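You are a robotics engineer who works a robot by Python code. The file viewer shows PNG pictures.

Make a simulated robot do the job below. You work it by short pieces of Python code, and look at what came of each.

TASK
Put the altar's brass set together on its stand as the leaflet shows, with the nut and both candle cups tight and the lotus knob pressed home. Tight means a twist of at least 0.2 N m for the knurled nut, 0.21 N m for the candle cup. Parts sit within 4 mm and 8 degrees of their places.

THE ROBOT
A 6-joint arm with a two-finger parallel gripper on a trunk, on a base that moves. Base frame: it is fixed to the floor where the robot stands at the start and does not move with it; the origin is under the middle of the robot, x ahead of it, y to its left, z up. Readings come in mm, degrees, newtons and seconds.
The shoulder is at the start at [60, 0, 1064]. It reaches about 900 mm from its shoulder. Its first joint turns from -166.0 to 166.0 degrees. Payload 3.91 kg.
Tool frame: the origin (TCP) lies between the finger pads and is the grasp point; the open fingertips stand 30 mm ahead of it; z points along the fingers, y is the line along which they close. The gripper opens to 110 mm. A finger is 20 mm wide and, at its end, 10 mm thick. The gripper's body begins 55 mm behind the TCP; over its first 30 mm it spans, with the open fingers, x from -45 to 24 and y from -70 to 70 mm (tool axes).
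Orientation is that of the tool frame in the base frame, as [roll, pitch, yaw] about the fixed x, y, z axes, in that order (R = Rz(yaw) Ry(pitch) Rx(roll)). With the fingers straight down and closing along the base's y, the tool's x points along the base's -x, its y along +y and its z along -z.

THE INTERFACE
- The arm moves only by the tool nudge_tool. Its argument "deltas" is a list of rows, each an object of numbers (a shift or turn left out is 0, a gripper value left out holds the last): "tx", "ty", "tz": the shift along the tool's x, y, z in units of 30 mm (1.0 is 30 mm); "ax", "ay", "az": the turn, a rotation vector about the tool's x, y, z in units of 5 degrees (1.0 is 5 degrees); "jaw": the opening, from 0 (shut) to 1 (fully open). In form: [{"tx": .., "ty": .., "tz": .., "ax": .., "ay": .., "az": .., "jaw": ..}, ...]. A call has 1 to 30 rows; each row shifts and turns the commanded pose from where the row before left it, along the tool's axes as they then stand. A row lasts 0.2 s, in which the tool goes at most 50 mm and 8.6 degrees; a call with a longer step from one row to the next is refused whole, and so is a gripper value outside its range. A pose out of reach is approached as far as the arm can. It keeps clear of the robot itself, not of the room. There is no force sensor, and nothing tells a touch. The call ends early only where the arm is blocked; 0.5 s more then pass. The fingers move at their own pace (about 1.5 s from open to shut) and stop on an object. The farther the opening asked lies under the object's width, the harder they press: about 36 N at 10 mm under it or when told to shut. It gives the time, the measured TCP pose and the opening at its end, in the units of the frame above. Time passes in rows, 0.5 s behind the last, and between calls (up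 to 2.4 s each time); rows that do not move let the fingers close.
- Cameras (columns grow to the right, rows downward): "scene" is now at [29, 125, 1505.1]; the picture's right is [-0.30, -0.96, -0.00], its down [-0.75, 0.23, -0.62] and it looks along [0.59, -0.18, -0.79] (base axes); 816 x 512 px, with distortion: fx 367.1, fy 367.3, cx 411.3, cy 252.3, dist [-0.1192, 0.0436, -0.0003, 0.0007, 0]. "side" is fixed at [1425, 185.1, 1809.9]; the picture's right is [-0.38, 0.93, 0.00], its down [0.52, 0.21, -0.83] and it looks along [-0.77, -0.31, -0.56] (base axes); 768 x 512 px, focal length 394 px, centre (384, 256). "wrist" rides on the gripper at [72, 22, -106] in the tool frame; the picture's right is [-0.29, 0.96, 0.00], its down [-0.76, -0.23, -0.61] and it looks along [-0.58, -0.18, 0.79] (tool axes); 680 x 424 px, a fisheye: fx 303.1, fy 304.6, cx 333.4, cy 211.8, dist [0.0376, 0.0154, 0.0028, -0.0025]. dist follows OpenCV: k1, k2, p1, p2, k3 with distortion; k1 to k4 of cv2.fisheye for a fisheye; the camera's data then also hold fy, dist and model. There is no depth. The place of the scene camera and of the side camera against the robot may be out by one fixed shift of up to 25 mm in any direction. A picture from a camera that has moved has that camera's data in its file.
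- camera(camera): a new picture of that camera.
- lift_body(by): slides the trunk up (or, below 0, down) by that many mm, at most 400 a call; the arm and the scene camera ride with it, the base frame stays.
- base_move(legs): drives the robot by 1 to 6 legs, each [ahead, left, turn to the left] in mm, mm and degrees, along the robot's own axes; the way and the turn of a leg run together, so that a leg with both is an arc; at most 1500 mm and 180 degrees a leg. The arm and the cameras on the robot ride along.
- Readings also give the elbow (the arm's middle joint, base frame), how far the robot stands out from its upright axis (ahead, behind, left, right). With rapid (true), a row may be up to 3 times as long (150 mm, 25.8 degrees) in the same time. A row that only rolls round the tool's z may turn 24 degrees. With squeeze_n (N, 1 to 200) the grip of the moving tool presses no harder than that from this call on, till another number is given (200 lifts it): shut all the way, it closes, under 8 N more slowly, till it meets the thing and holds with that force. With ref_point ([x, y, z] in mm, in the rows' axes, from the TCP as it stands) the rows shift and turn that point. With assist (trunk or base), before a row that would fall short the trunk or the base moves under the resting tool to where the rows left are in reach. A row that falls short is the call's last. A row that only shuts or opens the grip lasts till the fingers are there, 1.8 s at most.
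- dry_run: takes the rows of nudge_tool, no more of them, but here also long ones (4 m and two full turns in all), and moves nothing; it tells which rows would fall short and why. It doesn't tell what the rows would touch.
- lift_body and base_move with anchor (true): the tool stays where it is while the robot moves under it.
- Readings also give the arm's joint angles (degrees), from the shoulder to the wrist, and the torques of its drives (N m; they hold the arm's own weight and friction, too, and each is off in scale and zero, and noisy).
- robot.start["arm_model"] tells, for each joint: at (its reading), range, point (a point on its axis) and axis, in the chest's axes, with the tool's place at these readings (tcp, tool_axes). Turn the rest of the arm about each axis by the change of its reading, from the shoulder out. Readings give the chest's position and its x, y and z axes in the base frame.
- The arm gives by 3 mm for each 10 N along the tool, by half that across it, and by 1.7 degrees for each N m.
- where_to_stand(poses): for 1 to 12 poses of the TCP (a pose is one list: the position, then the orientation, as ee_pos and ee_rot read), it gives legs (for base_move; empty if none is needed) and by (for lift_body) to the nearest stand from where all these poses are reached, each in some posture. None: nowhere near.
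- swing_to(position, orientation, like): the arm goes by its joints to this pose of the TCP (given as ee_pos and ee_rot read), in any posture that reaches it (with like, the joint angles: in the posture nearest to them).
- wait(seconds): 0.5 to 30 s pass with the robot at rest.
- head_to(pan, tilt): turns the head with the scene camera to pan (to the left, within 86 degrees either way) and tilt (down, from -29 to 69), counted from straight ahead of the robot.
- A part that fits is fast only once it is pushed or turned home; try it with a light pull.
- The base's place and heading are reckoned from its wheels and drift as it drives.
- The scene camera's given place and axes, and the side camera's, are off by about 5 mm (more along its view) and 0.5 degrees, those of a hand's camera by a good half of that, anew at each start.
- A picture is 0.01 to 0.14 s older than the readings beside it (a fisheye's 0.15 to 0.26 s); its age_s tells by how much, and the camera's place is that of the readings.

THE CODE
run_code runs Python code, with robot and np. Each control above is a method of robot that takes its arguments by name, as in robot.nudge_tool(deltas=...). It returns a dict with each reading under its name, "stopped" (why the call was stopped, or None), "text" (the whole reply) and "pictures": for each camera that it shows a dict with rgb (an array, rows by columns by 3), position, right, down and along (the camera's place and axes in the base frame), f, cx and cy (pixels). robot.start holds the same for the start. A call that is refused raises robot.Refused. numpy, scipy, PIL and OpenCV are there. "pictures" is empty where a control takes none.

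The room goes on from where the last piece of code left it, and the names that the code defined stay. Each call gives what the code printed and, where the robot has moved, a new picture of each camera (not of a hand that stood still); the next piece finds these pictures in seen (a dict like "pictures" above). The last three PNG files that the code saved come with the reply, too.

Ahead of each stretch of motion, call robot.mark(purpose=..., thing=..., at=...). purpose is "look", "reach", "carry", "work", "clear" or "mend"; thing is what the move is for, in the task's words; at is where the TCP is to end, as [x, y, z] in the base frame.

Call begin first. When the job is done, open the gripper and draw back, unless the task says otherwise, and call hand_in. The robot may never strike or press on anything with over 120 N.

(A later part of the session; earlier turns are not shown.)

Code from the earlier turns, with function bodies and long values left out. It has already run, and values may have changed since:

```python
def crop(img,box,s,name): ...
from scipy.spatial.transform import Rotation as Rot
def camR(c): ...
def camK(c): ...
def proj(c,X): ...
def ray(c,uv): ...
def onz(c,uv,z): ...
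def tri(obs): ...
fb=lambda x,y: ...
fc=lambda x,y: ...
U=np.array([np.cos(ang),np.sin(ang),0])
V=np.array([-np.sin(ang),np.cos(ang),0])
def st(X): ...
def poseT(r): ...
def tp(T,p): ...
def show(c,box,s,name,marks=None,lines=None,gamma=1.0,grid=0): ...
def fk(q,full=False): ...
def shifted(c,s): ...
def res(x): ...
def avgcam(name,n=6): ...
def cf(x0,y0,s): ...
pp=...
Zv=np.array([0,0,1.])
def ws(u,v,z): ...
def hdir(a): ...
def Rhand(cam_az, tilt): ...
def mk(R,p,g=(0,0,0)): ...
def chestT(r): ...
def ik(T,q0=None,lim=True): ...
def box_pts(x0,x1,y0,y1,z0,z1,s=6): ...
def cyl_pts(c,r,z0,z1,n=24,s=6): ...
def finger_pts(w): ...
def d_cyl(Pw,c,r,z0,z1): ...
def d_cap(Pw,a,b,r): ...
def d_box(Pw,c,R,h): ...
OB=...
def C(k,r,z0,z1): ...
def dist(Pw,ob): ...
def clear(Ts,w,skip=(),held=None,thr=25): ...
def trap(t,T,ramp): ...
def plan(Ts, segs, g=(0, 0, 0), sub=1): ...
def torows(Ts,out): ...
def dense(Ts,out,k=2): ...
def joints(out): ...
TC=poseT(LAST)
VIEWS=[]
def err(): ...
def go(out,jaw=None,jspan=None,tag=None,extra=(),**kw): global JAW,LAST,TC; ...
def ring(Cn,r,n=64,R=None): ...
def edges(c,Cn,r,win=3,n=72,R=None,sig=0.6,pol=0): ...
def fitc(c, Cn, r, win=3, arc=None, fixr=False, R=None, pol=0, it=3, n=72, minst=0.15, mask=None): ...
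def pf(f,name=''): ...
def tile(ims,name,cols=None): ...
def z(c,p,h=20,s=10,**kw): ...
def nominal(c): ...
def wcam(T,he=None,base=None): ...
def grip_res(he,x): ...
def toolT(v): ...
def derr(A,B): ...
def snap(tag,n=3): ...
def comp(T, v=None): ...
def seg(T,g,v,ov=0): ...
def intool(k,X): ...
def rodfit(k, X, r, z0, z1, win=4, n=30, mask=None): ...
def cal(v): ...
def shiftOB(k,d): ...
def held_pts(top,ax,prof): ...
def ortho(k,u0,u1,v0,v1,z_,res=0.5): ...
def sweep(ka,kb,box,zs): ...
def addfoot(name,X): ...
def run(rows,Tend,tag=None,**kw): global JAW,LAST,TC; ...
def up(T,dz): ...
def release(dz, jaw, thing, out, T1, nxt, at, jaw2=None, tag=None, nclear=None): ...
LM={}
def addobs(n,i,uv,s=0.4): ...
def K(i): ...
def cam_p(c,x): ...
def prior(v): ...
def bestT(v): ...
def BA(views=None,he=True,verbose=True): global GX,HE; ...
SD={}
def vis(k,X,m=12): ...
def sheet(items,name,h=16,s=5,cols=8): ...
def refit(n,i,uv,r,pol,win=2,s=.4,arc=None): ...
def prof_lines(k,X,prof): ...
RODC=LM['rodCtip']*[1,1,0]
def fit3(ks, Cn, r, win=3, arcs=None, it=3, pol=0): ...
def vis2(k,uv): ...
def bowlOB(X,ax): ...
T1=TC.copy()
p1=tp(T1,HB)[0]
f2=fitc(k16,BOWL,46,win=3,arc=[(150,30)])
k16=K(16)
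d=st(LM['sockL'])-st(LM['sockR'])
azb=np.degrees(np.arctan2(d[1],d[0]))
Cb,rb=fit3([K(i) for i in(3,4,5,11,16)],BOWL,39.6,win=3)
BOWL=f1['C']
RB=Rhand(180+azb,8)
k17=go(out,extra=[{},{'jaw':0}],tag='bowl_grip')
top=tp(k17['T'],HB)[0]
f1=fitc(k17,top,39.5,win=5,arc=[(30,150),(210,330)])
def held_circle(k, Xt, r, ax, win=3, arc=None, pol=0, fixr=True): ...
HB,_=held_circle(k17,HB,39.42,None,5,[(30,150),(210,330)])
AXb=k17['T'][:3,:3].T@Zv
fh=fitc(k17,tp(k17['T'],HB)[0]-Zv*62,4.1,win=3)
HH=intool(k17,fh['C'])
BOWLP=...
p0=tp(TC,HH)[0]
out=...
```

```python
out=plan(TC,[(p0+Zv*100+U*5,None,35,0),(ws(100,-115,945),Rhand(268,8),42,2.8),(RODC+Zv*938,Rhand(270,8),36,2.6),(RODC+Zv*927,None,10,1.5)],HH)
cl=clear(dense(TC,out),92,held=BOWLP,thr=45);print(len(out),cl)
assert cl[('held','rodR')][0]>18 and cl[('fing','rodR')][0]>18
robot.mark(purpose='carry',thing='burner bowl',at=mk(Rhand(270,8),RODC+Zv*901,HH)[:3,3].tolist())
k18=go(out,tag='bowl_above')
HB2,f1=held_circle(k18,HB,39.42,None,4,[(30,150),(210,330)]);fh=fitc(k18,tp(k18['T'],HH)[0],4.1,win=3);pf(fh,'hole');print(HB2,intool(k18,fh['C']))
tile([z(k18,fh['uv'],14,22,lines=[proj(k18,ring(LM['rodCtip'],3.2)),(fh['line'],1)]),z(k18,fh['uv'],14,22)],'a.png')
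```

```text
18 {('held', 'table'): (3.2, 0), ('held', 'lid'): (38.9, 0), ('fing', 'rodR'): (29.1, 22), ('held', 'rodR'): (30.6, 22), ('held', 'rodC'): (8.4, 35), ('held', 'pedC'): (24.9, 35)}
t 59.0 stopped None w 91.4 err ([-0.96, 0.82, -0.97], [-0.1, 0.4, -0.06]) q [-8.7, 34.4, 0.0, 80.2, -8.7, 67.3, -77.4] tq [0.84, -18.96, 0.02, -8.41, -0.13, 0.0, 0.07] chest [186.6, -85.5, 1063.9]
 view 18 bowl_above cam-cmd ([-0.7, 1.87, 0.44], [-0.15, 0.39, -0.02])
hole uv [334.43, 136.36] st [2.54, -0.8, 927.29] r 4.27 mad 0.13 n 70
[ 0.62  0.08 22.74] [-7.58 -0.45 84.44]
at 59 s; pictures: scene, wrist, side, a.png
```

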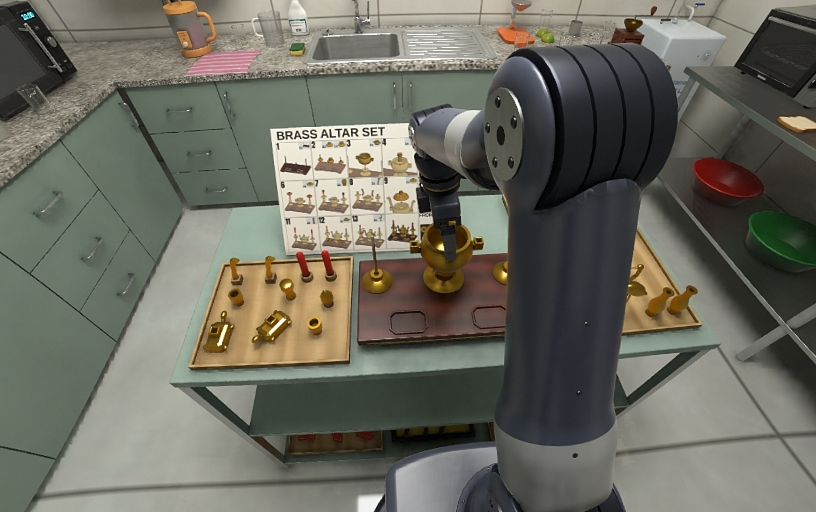

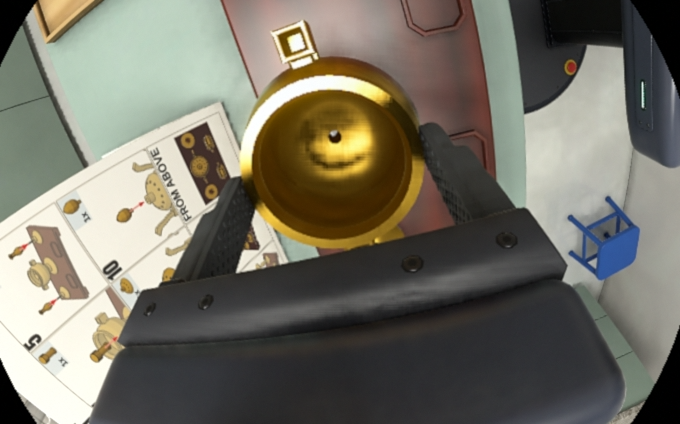

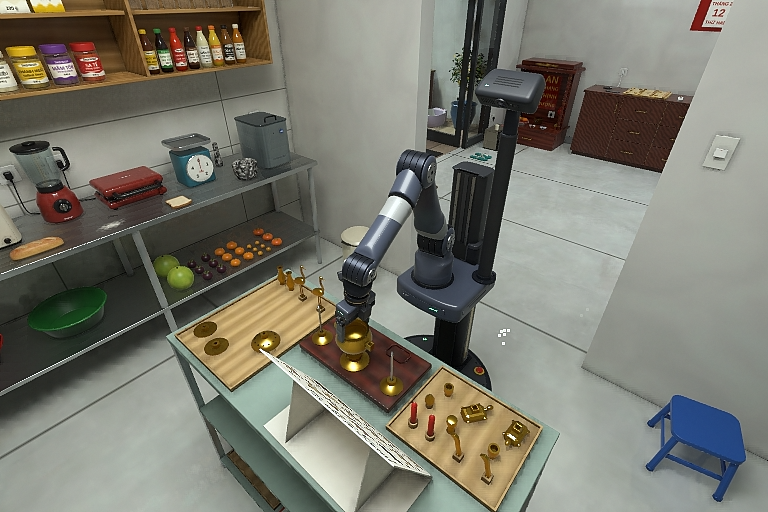

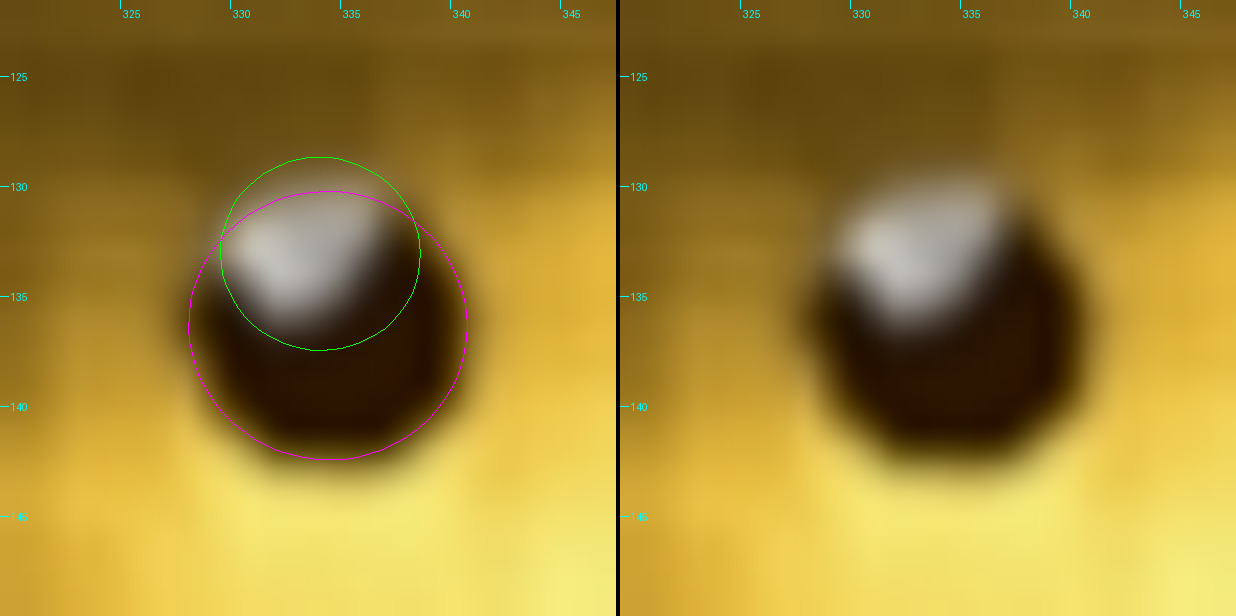

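```python
print(st(onz(k18,(332.5,131.5),917.3)),st(fh['C']),st(LM['rodCtip']), proj(k18,fh['C']-Zv*10))
f=fitc(k18,onz(k18,(332.5,131.5),917.3),3.05,win=1.5,arc=[(0,100)],fixr=True,pol=-1);pf(f)
f=fitc(k18,onz(k18,(332.5,131.5),917.3),3.05,win=1.5,arc=[(0,150)],fixr=True,pol=-1);pf(f)
tile([z(k18,fh['uv'],14,22,lines=[f['line'],(proj(k18,ring(fh['C']-Zv*5,4.5)),1),(proj(k18,ring(fh['C'],4.5)),2)],gamma=.6)],'a.png')
```

```text
[  3.92  -2.06 917.3 ] [  2.54  -0.8  927.29] [  3.16  -0.69 917.51] [[334.9  132.62]]
 uv [332.27, 132.0] st [4.18, -1.76, 917.3] r 3.05 mad 0.07 n 20
 uv [332.39, 131.84] st [4.06, -1.85, 917.3] r 3.05 mad 0.09 n 30
at 59 s; pictures: a.png
```

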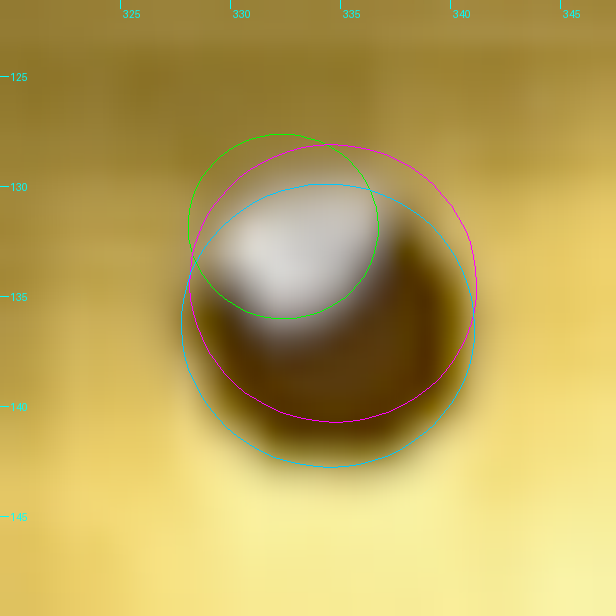

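```python
HH=intool(k18,fh['C']); p0=tp(TC,HH)[0]; p1=p0+U*1.3+V*-0.8
out=plan(TC,[(p1-Zv*1,None,4,0),(p1-Zv*12,None,4.5,0.7)],HH)
k19=go(out,tag='bowl_on')
HB3,f1=held_circle(k19,HB,39.42,None,4,[(30,150),(210,330)]);print(HB3)
tile([z(k19,fh['uv'],14,22,lines=[proj(k19,ring(LM['rodCtip'],3.2))]),z(k19,fh['uv'],14,22)],'a.png')
```

```text
t 60.7 stopped None w 91.4 err ([-2.37, -0.31, -1.47], [-0.1, 0.4, -0.06]) q [-8.4, 35.6, 0.0, 80.6, -8.8, 65.7, -77.4] tq [1.21, -18.62, -0.09, -8.34, -0.12, 0.11, 0.05] chest [186.6, -85.4, 1063.9]
 view 19 bowl_on cam-cmd ([-1.15, -0.09, -0.41], [-0.19, 0.44, -0.09])
[ 0.66  0.11 22.55]
at 61 s; pictures: scene, wrist, side, a.png
```

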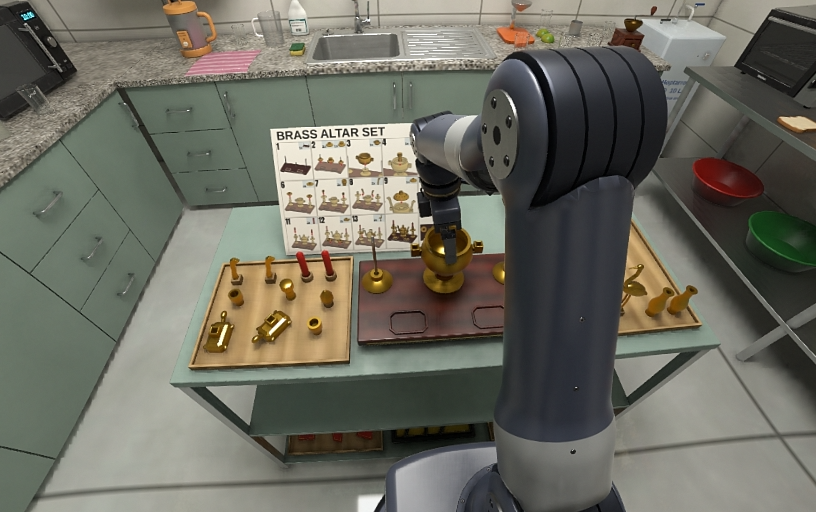

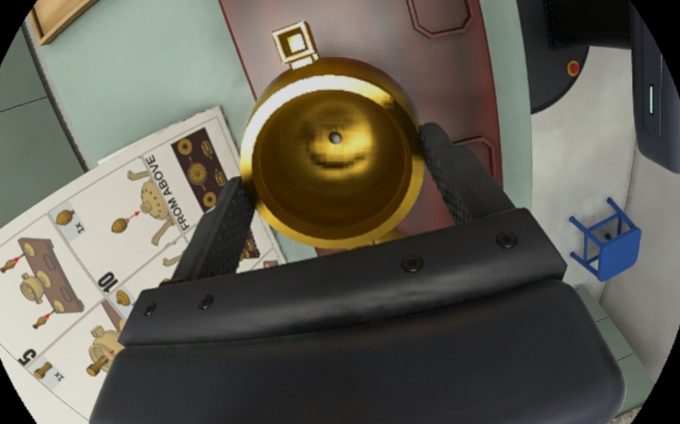

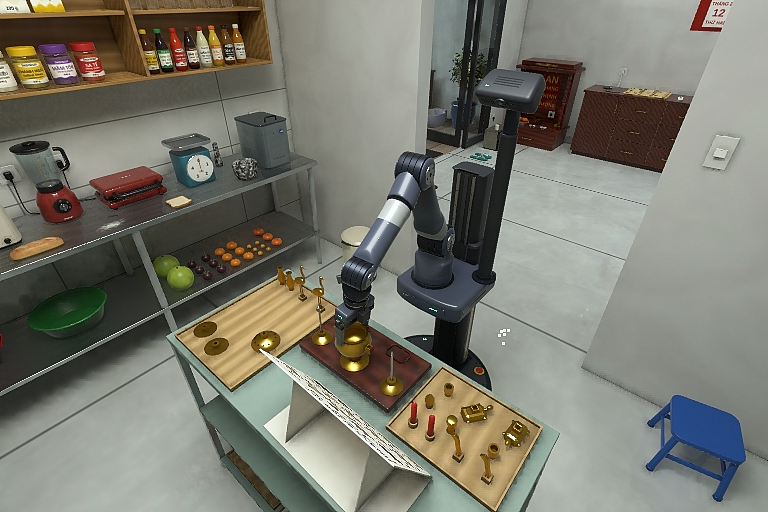

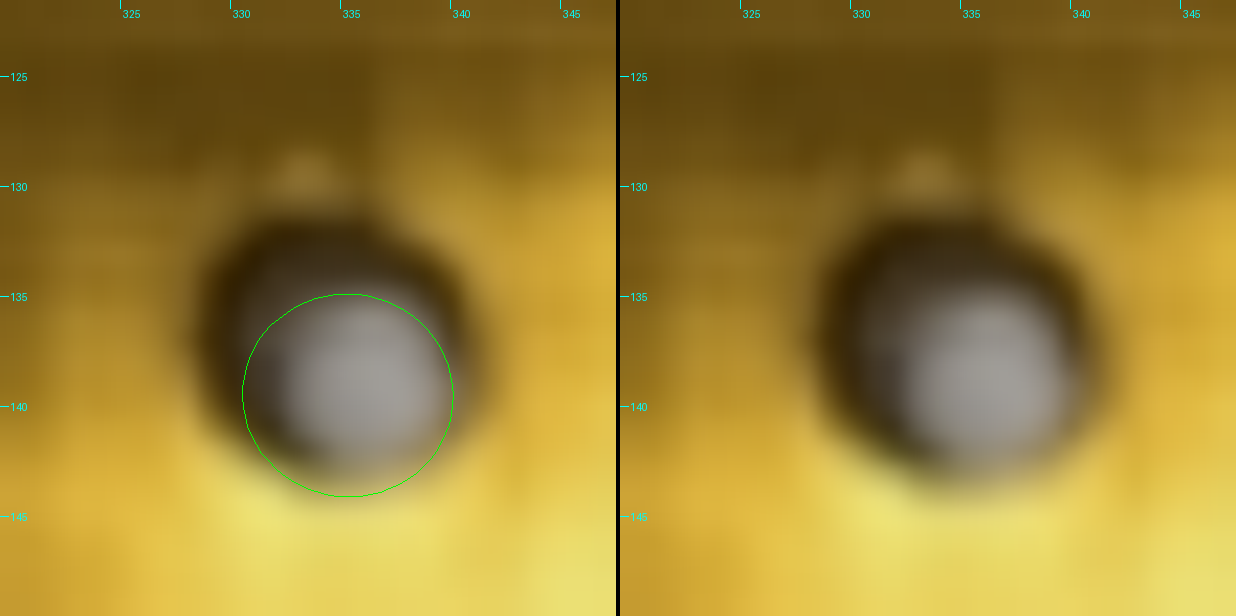

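```python
p0=tp(TC,HH)[0]; p1=p0-U*0.6+V*0.3; p1[2]=900.5
out=plan(TC,[(p1,None,5,0)],HH)
k20=go(out,tag='bowl_down')
HB3,f1=held_circle(k20,HB,39.42,None,4,[(30,150),(210,330)]);print(HB3,st(tp(k20['T'],HB3)[0]))
tile([z(K(10),(617,96),45,7),z(K(9),(535,112),30,10.5),z(K(10),(497,77),45,7),z(k20,(335,140),30,10.5)],'a.png',2)
```

```text
t 62.0 stopped None w 91.4 err ([-1.63, 1.23, -0.37], [-0.2, 0.3, 0.06]) q [-8.6, 36.6, 0.0, 81.7, -9.0, 63.6, -76.8] tq [1.24, -18.61, 0.1, -8.55, -0.05, 0.17, 0.05] chest [186.7, -85.5, 1063.9]
 view 20 bowl_down cam-cmd ([-1.81, 1.58, 0.62], [-0.09, 0.34, -0.04])
[ 0.69  0.11 22.49] [  2.73  -0.71 963.47]
at 62 s; pictures: scene, wrist, side, a.png
```

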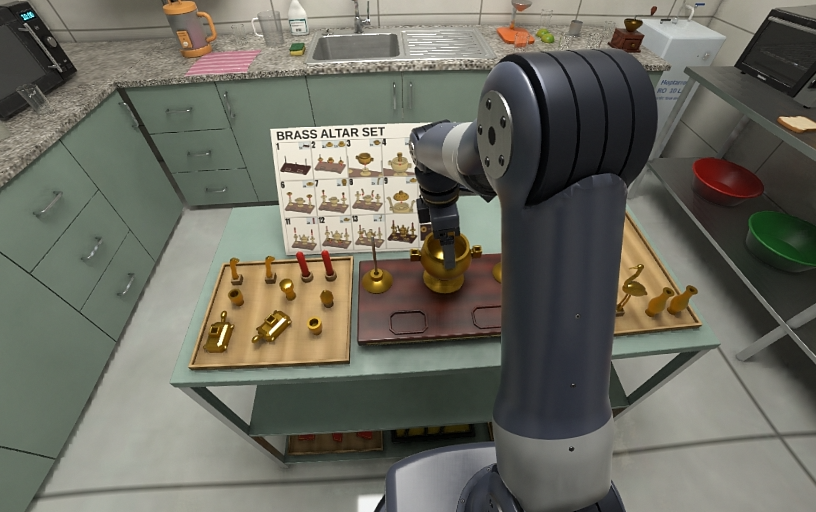

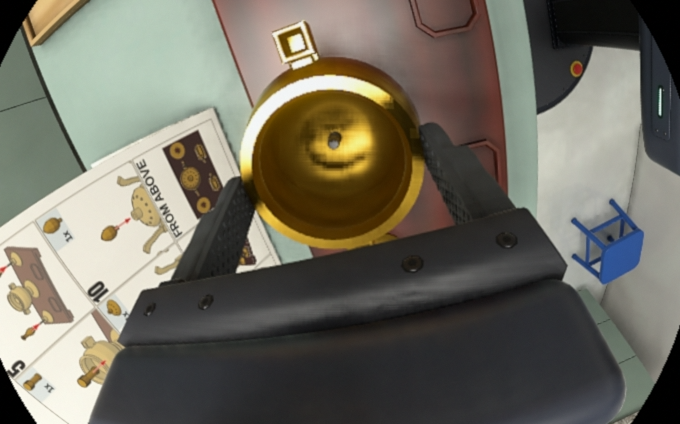

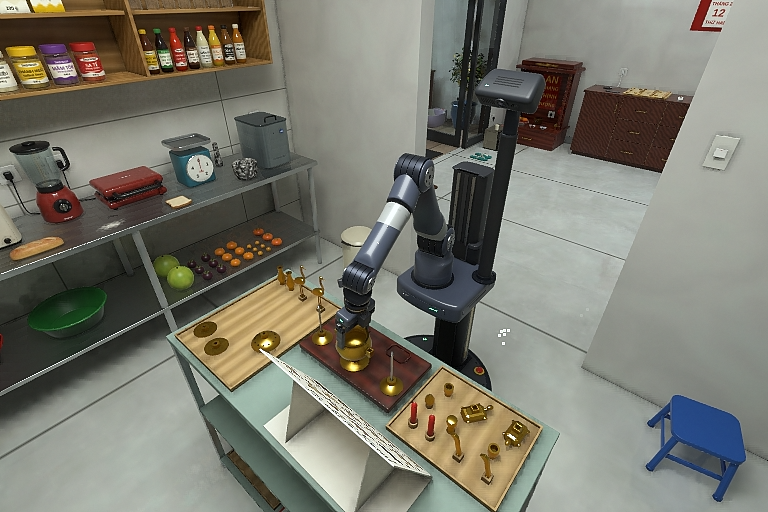

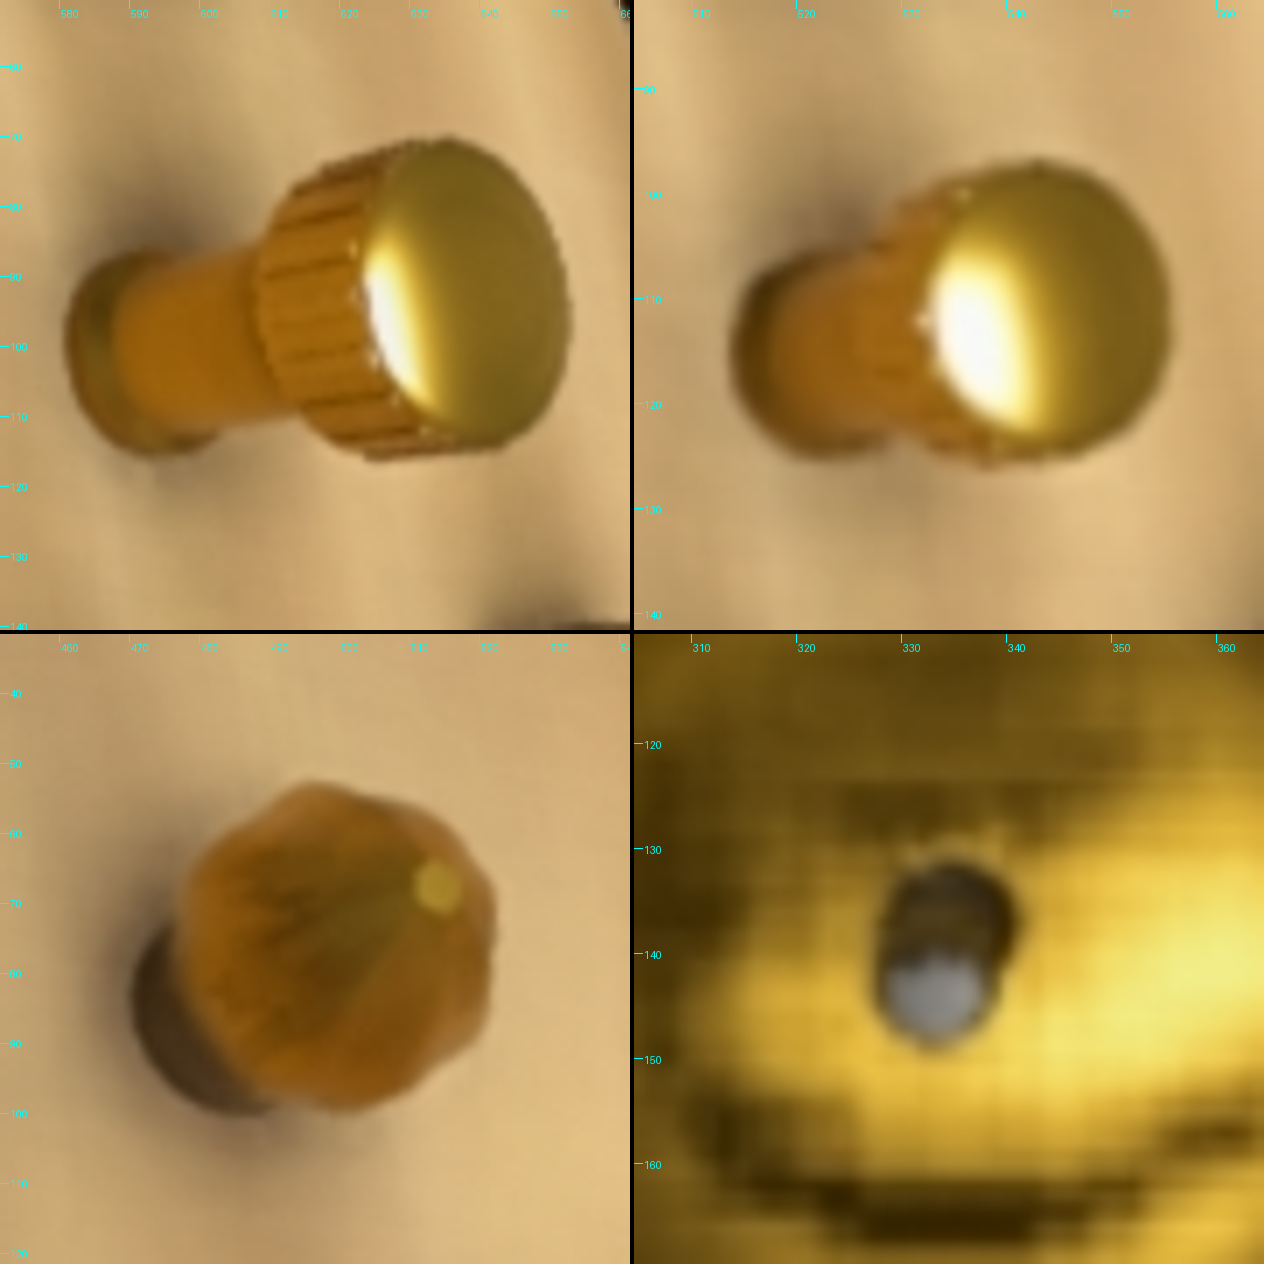

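```python
out=plan(TC,[(tp(TC,HH)[0]-Zv*2.5,None,4,0)],HH)
k21=go(out,tag='bowl_down2')
ks=[K(i) for i in(8,9,10)]
N0=ws(-8,339,876)
X,e=tri([(K(9),(544.3,111)),(K(10),(638.3,92.5)),(K('S'),pp['nut'][0]),(K('D'),pp['nut'][1])]);print(st(X),e)
Cn,rn=fit3(ks,X,14.5,win=3,arcs=[[(280,80)]]*3)
Cf,rf=fit3(ks,Cn*[1,1,0]+Zv*829,12,win=3,arcs=[[(110,250)]]*3)
pr=[(0,rn),(16,rn),(Cn[2]-832,rf),(Cn[2]-828,rf)]
tile([z(K(10),(617,96),45,7,lines=prof_lines(K(10),Cn,pr)),z(K(9),(535,112),30,10.5,lines=prof_lines(K(9),Cn,pr))],'a.png',2)
```

```text
t 62.6 stopped None w 91.4 err ([-1.59, 1.13, 2.03], [-0.2, 0.3, -0.14]) q [-8.6, 36.7, 0.0, 81.7, -9.0, 63.5, -76.8] tq [1.24, -15.33, 0.07, -6.16, -0.34, -0.1, 0.14] chest [186.3, -85.2, 1064.1]
 view 21 bowl_down2 cam-cmd ([-1.79, 1.54, 3.04], [-0.09, 0.29, -0.06])
[ -7.61 339.38 875.71] [0.9, 0.5, 1.2, 0.3]
fit3 [ -7.72 340.4  875.77] r 13.50 mad 0.15 [41, 42, 39]
fit3 [ -7.76 342.26 824.42] r 10.74 mad 0.20 [36, 36, 35]
at 63 s; pictures: scene, wrist, side, a.png
```

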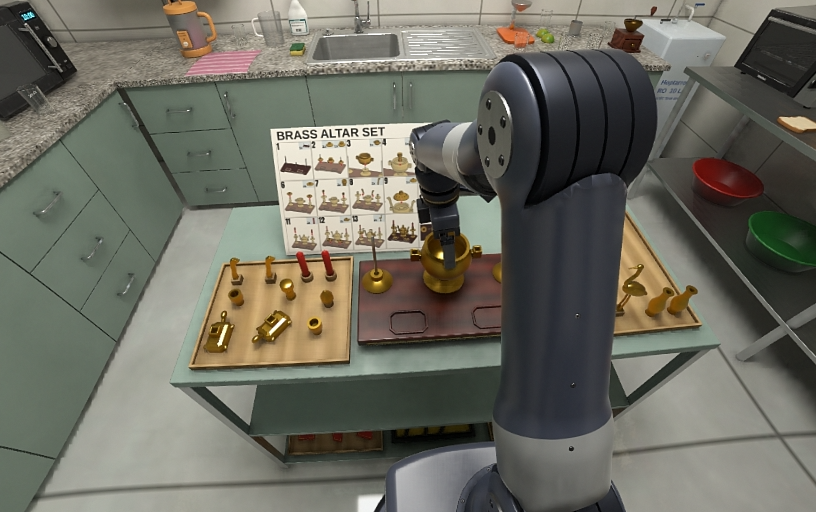

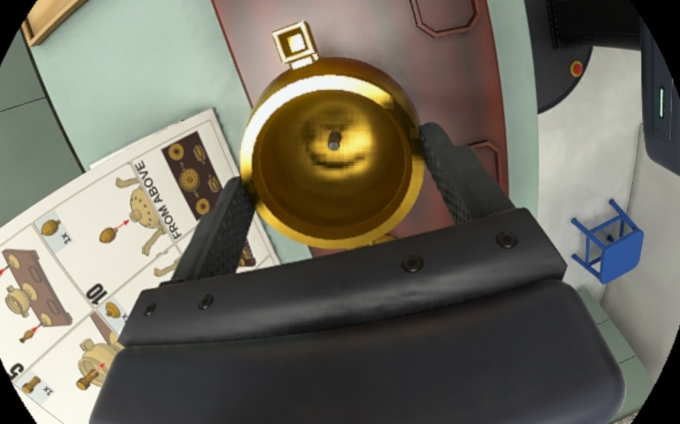

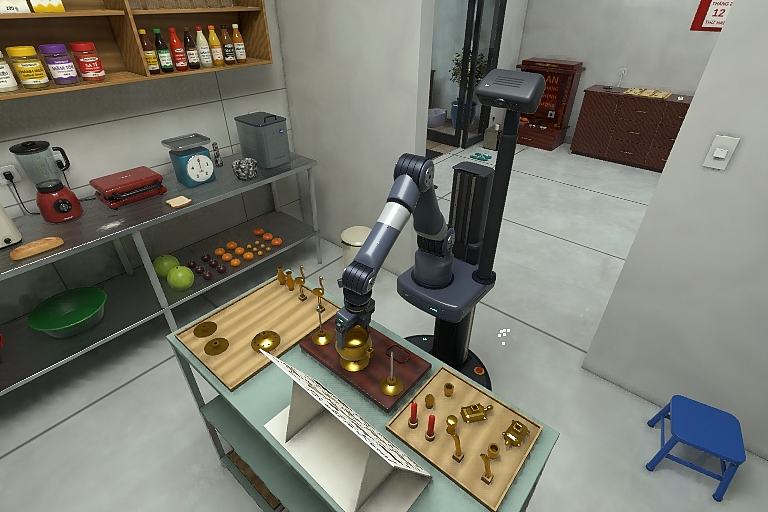

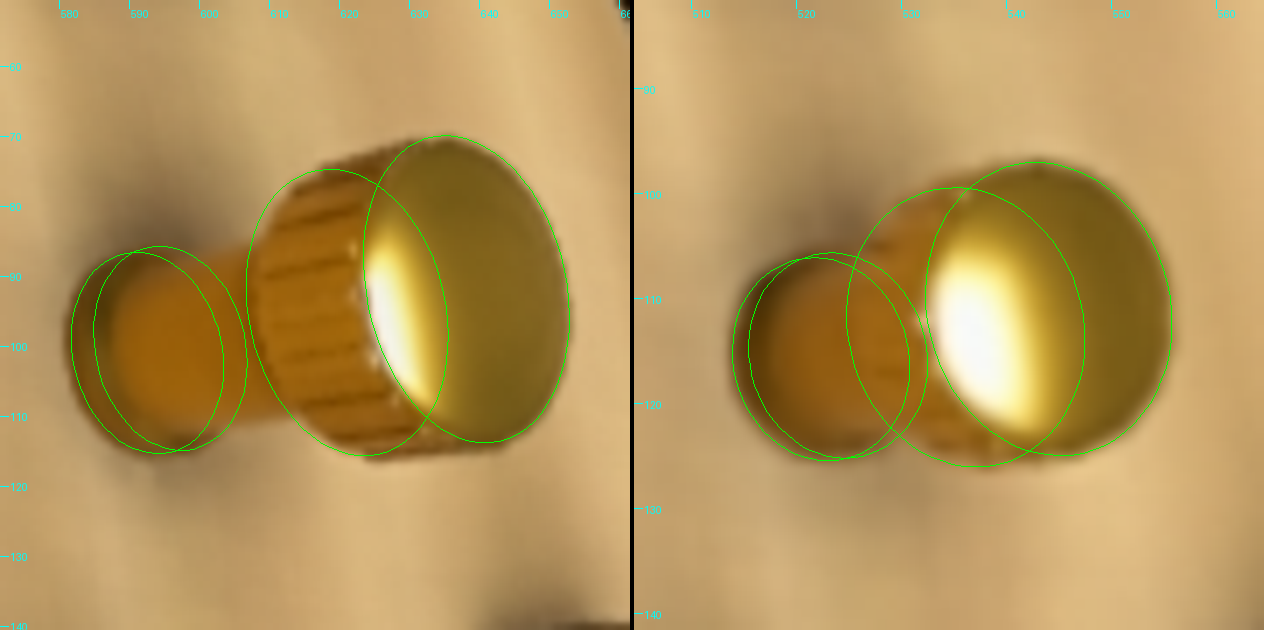

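```python
VIEWS[21]['contact']=True
BOWLC=RODC+Zv*963.4; OB['bowlC']=bowlOB(BOWLC,V)
for k in('cupA','cupB','knob','t1','t2'):
    d=(LM[k]-OB[k][0][1])*[1,1,0]; shiftOB(k,d)
NUT=ws(-7.7,340.2,875.8); OB['nut']=[('cyl',NUT,14,828,877)]
for k in('candle1','candle2','h1','h2'): shiftOB(k,U*1.5+V*5+Zv*3)
HN=np.array([0,0,15.5]); RN=Rhand(350,0)
T1=up(TC,1.5);p1=tp(T1,HN)[0]
out=plan(T1,[(p1+Zv*75,None,35,0),(NUT+Zv*140-V*40,RN,46,2.8),(NUT+Zv*55,None,35,3.5)],HN)
wl=np.r_[[110]*6,np.linspace(110,45,2*len(out)-6)]
print(len(out),clear(dense(T1,out),wl,thr=40),joints(out))
print(clear(mk(RN,NUT,HN),45,thr=40)); print(ik(mk(RN,RODC+Zv*965,HN),[0,30,0,80,0,70,-150],lim=False))
```

```text
16 {('fing', 'bowlC'): (8.6, 0), ('fing', 'rodL'): (27.8, 17), ('fing', 'candle1'): (35.7, 29), ('fing', 'h1'): (30.4, 31)} ('qmin', array([ -39.37,   31.8 ,    0.  ,   52.17,   -8.72,   64.17, -131.05]), 'qmax', array([ -8.38,  56.7 ,   0.  ,  81.21,   0.03,  75.83, -77.35]), 'end', array([ -39.37,   56.7 ,    0.  ,   52.17,    0.03,   71.07, -130.29]), 'step', array([3.13, 4.16, 0.  , 3.65, 0.87, 4.08, 5.64]))
{('fing', 'table'): (34.3, 0), ('fing', 'nut'): (8.6, 0), ('fing', 'candle1'): (36.1, 0), ('fing', 'h1'): (27.2, 0), ('fing', 't1'): (32.2, 0), ('body', 'candle1'): (32.9, 0), ('body', 'candle2'): (40.0, 0), ('body', 'h1'): (39.8, 0)}
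(array([  -4.53,   36.37,    0.  ,   82.64,    0.07,   60.95, -165.15]), 0.0)
at 63 s; pictures: none, as the robot has not moved
```

```python
k22=release(1.5,110,'burner bowl',out,T1,'knurled nut',mk(RN,NUT,HN)[:3,3],jaw2=45,tag='nut_pre',nclear=3)
f1=fitc(k22,NUT,13.5,win=4);pf(f1,'top');f2=fitc(k22,NUT*[1,1,0]+Zv*828,11,win=3,arc=[(200,340)]);pf(f2,'flange')
tile([z(k22,proj(k22,NUT-Zv*20)[0],45,10,lines=[f1['line'],f2['line']])],'a.png')
```

```text
t 63.5 stopped None w 109.9 err ([-2.17, 0.63, -0.37], [-0.3, 0.4, -0.06]) q [-8.6, 36.7, 0.0, 81.7, -9.1, 63.5, -76.8] tq [0.61, -16.61, -0.13, -6.2, 0.02, -0.01, 0.12] chest [186.3, -85.4, 1063.9]
t 67.0 stopped None w 44.8 err ([-0.34, 0.07, -2.6], [-0.15, 0.33, 0.2]) q [-39.4, 56.8, 0.0, 52.2, 0.1, 71.3, -130.4] tq [1.17, -22.58, -0.06, -6.78, 0.25, -0.11, 0.06] chest [186.8, -84.4, 1063.2]
 view 22 nut_pre cam-cmd ([-1.2, 1.13, -0.65], [-0.16, 0.3, 0.15])
top uv [328.42, 135.94] st [-8.07, 342.09, 875.8] r 13.08 mad 0.18 n 70
flange uv [328.32, 109.98] st [-6.93, 342.15, 828.0] r 10.25 mad 0.08 n 27
at 67 s; pictures: scene, wrist, side, a.png
```

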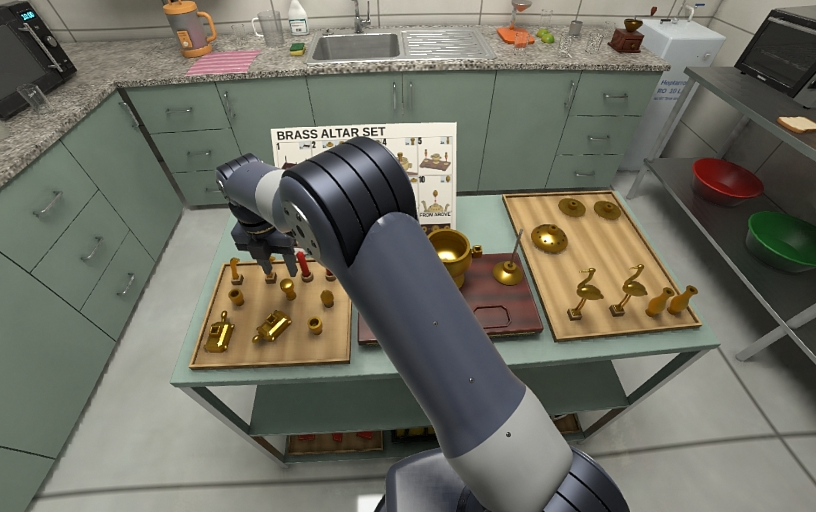

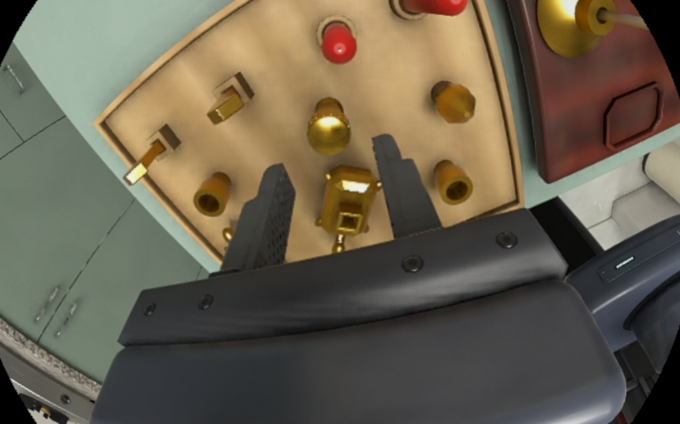

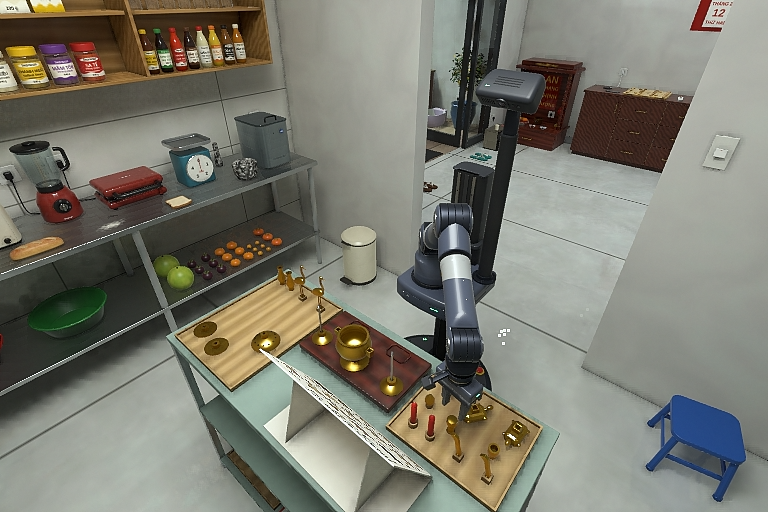

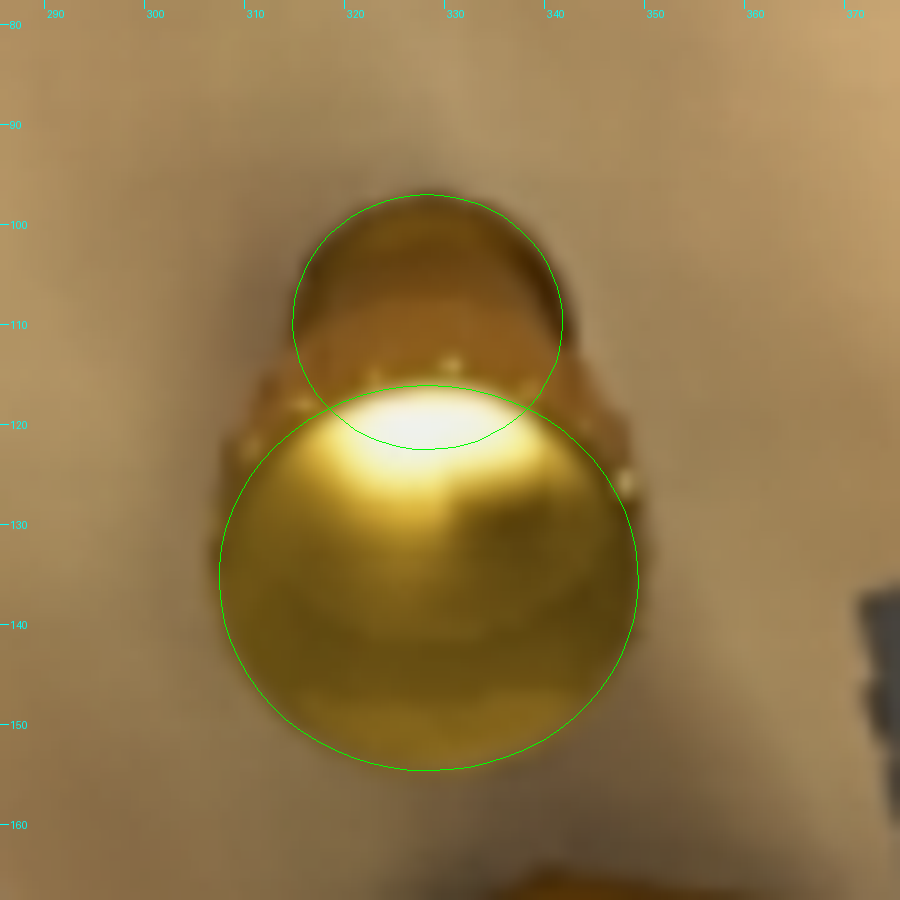

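```python
items=[]
LM['nut']=ws(-7.8,341.3,875)
addobs('nut',22,f1['uv'],.4)
for i in(8,9,10):
    k=K(i); f=fitc(k,onz(k,proj(k,Cn)[0],875.8),13.3,win=2); addobs('nut',i,f['uv'],.5); items.append(('nut',i,f['line']))
refit('cupA',22,(458,188),7,1,3);refit('cupB',22,(208,203),7,1,3)
refit('knob',10,(512.6,67.7),2,-1,1.5)
for n,i in(('knob',22),('knob',9),('knob',8),('t1',22),('t1',8),('t1',9),('t2',8)): items.append((n,i,None))
sheet(items,'a.png',24,5,5)
```

```text
at 67 s; pictures: a.png
```

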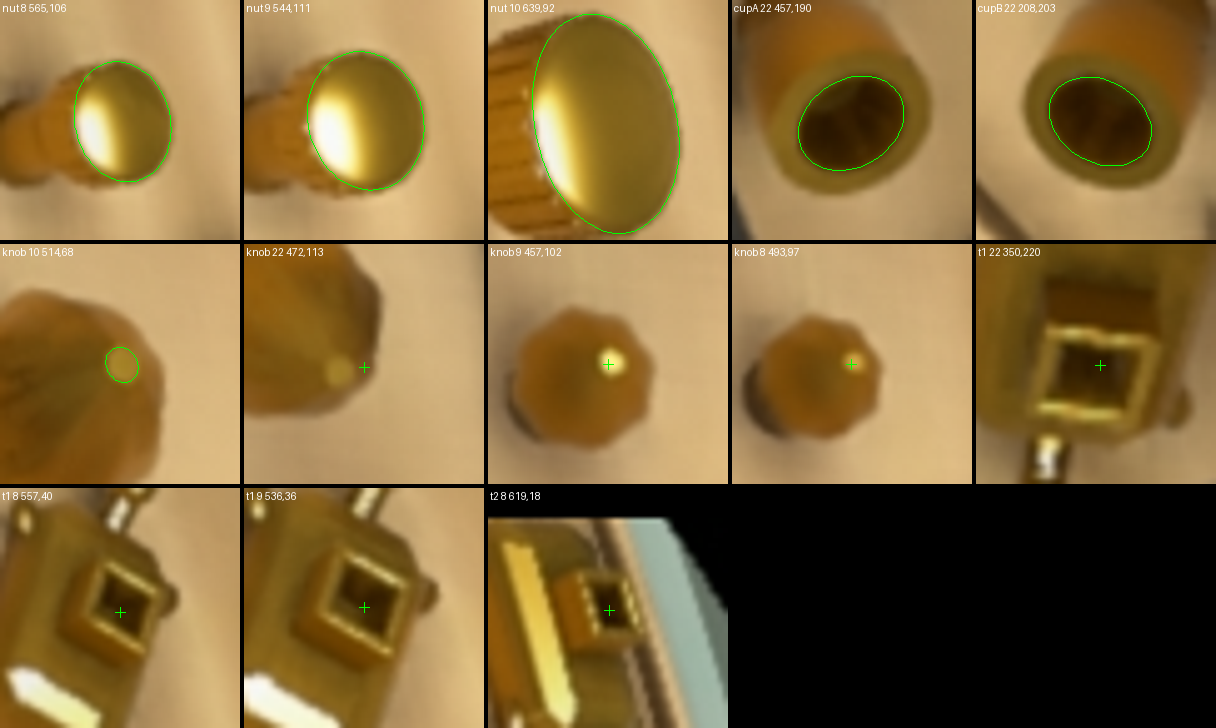

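```python
items=[]
refit('knob',22,(467,114),2,-1,1.5);refit('knob',9,(457.6,101.6),2,-1,1.5);refit('knob',8,(493.3,96.8),2,-1,1.2)
addobs('t1',22,(348.9,221.6),.5);addobs('t1',8,(558,38),.6);addobs('t1',9,(536.8,33.8),.6)
BA(verbose=False); k22=K(22)
for n in('nut','cupA','cupB','knob','t1'): print(n,st(LM[n]),SD[n])
print(derr(k22['T'],TC))
NUT=LM['nut']; f2=fitc(k22,NUT*[1,1,0]+Zv*828,10.7,win=3,arc=[(200,340)],fixr=True);pf(f2,'flange')
# aim so that the measured offset of this pose carries over
off=k22['T'][:3,3]-TC[:3,3]
out=plan(TC,[(NUT-off*0.8,None,22,0)],HN)
k23=go(out,extra=[{},{'jaw':0}],tag='nut_grip')
top=tp(k23['T'],HN)[0]; print(st(top))
f1=fitc(k23,top*[1,1,0]+NUT[2]*Zv,13.2,win=4,arc=[(40,140),(215,310)]);pf(f1,'top');f2=fitc(k23,top*[1,1,0]+Zv*828,10.7,win=3,arc=[(200,340)],fixr=True);pf(f2,'flange')
print(intool(k23,f1['C']),intool(k23,f2['C']))
tile([z(k23,proj(k23,NUT-Zv*15)[0],55,8,lines=[f1['line'],f2['line']])],'a.png')
```

```text
rms 0.49 HE [-1.16  1.2   0.16  0.09 -0.09  0.25] sd [0.42 0.24 0.67 0.06 0.1  0.05] bad []
nut [ -7.89 341.38 875.24] [0.4  0.67 1.21]
cupA [-99.11 273.83 860.06] [0.59 0.56 1.28]
cupB [-18.35 458.23 860.07] [0.51 1.14 1.42]
knob [-32.81 254.62 873.59] [0.37 0.44 1.16]
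t1 [-87.12 364.27 861.65] [0.57 0.83 1.36]
([0.19, -0.81, -0.06], [-0.18, 0.32, 0.15])
flange uv [328.35, 110.64] st [-7.26, 341.68, 828.0] r 10.70 mad 0.14 n 27
t 69.2 stopped None w 25.9 err ([-2.46, -0.03, -2.08], [-0.23, 0.45, 0.2]) q [-39.7, 61.2, 0.0, 54.0, 0.1, 65.1, -130.1] tq [0.25, -22.95, 0.12, -6.6, 0.24, -0.02, 0.12] chest [186.8, -84.4, 1063.1]
 view 23 nut_grip cam-cmd ([-4.0, 1.21, -0.65], [-0.22, 0.4, 0.01])
[ -9.29 341.82 875.07]
top uv [330.1, 181.37] st [-9.43, 342.31, 875.24] r 13.70 mad 0.15 n 35
flange uv [330.45, 136.94] st [-7.83, 341.43, 828.0] r 10.70 mad 0.05 n 27
[-0.23 -0.45 15.34] [ 1.82 -0.11 62.56]
at 69 s; pictures: scene, wrist, side, a.png
```

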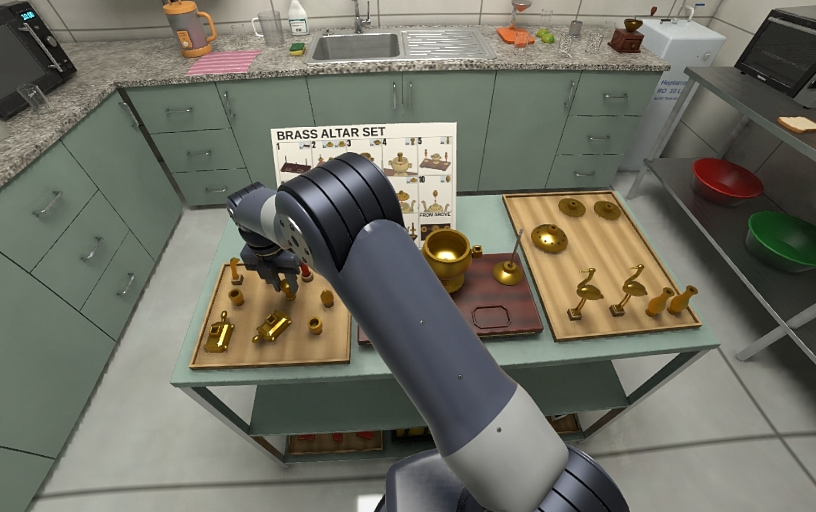

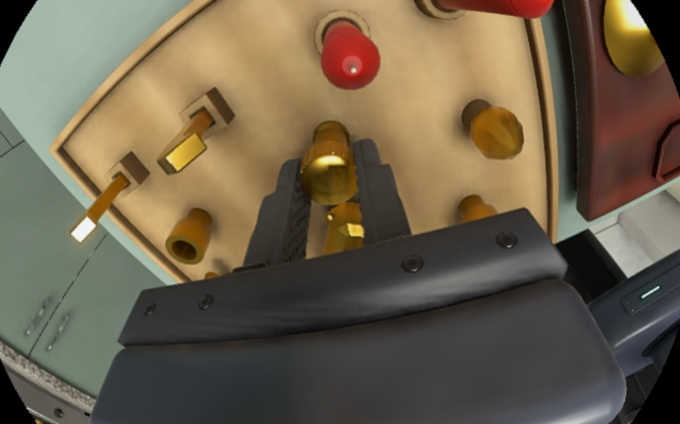

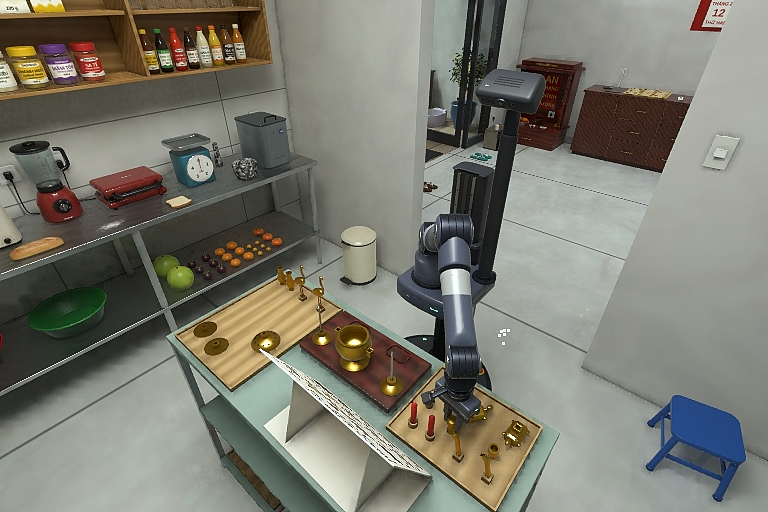

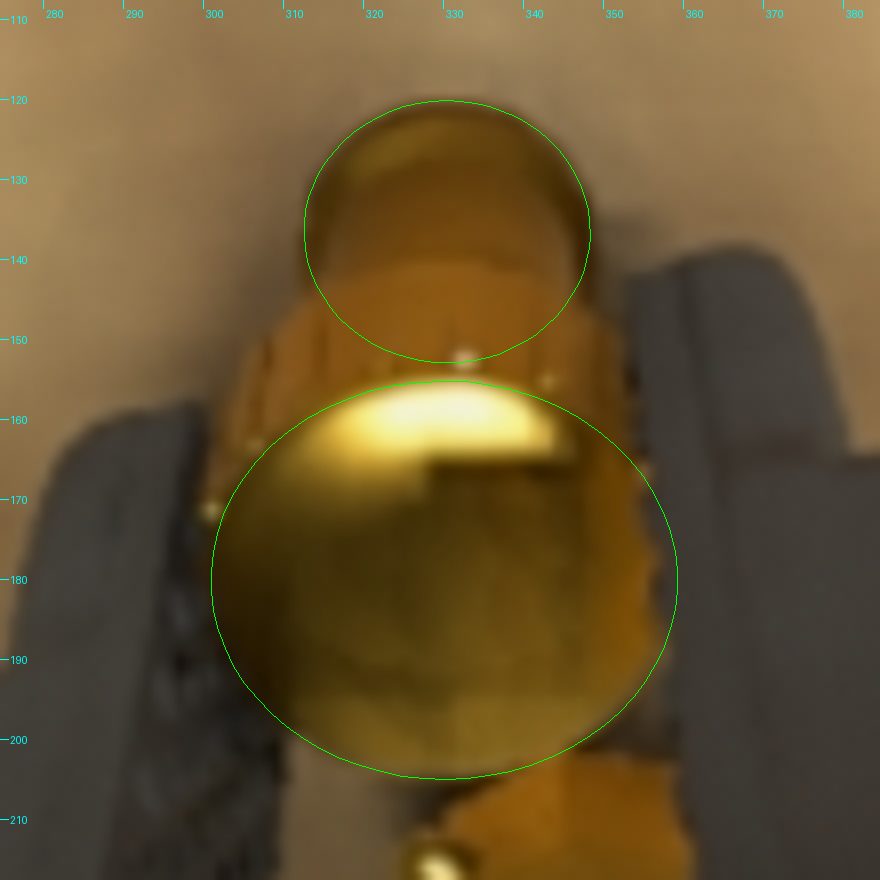

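```python
NB=np.array([1.3,-0.2,63.7]); NUTP=held_pts(NB-[0,0,49],np.array([0,0,-1.]),[(0,14),(15,14),(30,9),(49,11),(49,4)])
del OB['nut']
p0=tp(TC,NB)[0]
out=plan(TC,[(p0+Zv*190,None,42,0),(RODC+Zv*1015,None,46,3.0),(RODC+Zv*940,None,30,2.2)],NB)
cl=clear(dense(TC,out),26,held=NUTP,thr=45);print(len(out),cl,joints(out))
```

```text
17 {('fing', 'table'): (37.9, 0), ('fing', 'candle1'): (36.8, 3), ('fing', 'h1'): (29.1, 1), ('fing', 't1'): (32.2, 0), ('body', 'candle1'): (36.1, 0), ('body', 'candle2'): (43.0, 0), ('body', 'h1'): (43.3, 0), ('held', 'table'): (4.2, 0), ('held', 'candle1'): (35.7, 1), ('held', 'h1'): (34.7, 3), ('held', 't1'): (28.3, 2), ('held', 'rodL'): (18.8, 19), ('held', 'bowlC'): (-23.4, 33), ('fing', 'bowlC'): (10.3, 33), ('held', 'rodC'): (22.0, 33), ('held', 'pedC'): (44.0, 33)} ('qmin', array([ -39.47,   29.59,    0.  ,   46.32,    0.06,   64.35, -165.27]), 'qmax', array([  -4.43,   60.36,    0.  ,   81.5 ,    0.11,   84.98, -130.2 ]), 'end', array([  -4.43,   34.11,    0.  ,   81.5 ,    0.11,   64.35, -165.27]), 'step', array([5.21, 4.45, 0.  , 6.22, 0.04, 5.28, 5.21]))
at 69 s; pictures: none, as the robot has not moved
```

```python
print([st(tp(T,NB)[0]).round(0).tolist() for T in out[-7:]])
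robot.mark(purpose='carry',thing='knurled nut',at=mk(RN,RODC+Zv*917,NB)[:3,3].tolist())
k24=go(out,tag='nut_above')
bot=tp(k24['T'],NB)[0];print(st(bot))
f2=fitc(k24,bot,10.7,win=3,arc=[(200,340)],fixr=True);pf(f2,'flange')
fr=fitc(k24,BOWLC,39.42,win=4,arc=[(140,40)]);pf(fr,'rim')
show(k24,(240,50,420,220),7,'a.png',lines=[f2['line'],fr['line'],(proj(k24,ring(LM['rodCtip'],3.1)),1),(proj(k24,ring(RODC+Zv*901,4)),1)],grid=10,gamma=.7)
```

```text
[[1.0, 85.0, 1016.0], [2.0, 41.0, 1015.0], [3.0, 12.0, 1008.0], [3.0, -0.0, 990.0], [3.0, -0.0, 963.0], [3.0, -0.0, 946.0], [3.0, -0.0, 940.0]]
t 73.0 stopped None w 25.9 err ([-2.23, 2.83, -1.6], [-0.23, 0.45, 0.2]) q [-4.8, 34.2, 0.0, 81.7, -0.2, 64.4, -164.8] tq [0.62, -16.33, 0.0, -6.8, 0.19, -0.03, 0.15] chest [187.7, -84.8, 1063.3]
 view 24 nut_above cam-cmd ([-2.09, 2.59, 0.56], [-0.09, 0.35, 0.04])
[  2.08   0.18 940.16]
flange uv [330.57, 137.0] st [2.07, 0.2, 940.16] r 10.70 mad 0.06 n 27
rim uv [331.37, 151.84] st [3.23, -0.98, 963.4] r 39.39 mad 0.04 n 48
at 73 s; pictures: scene, wrist, side, a.png
```

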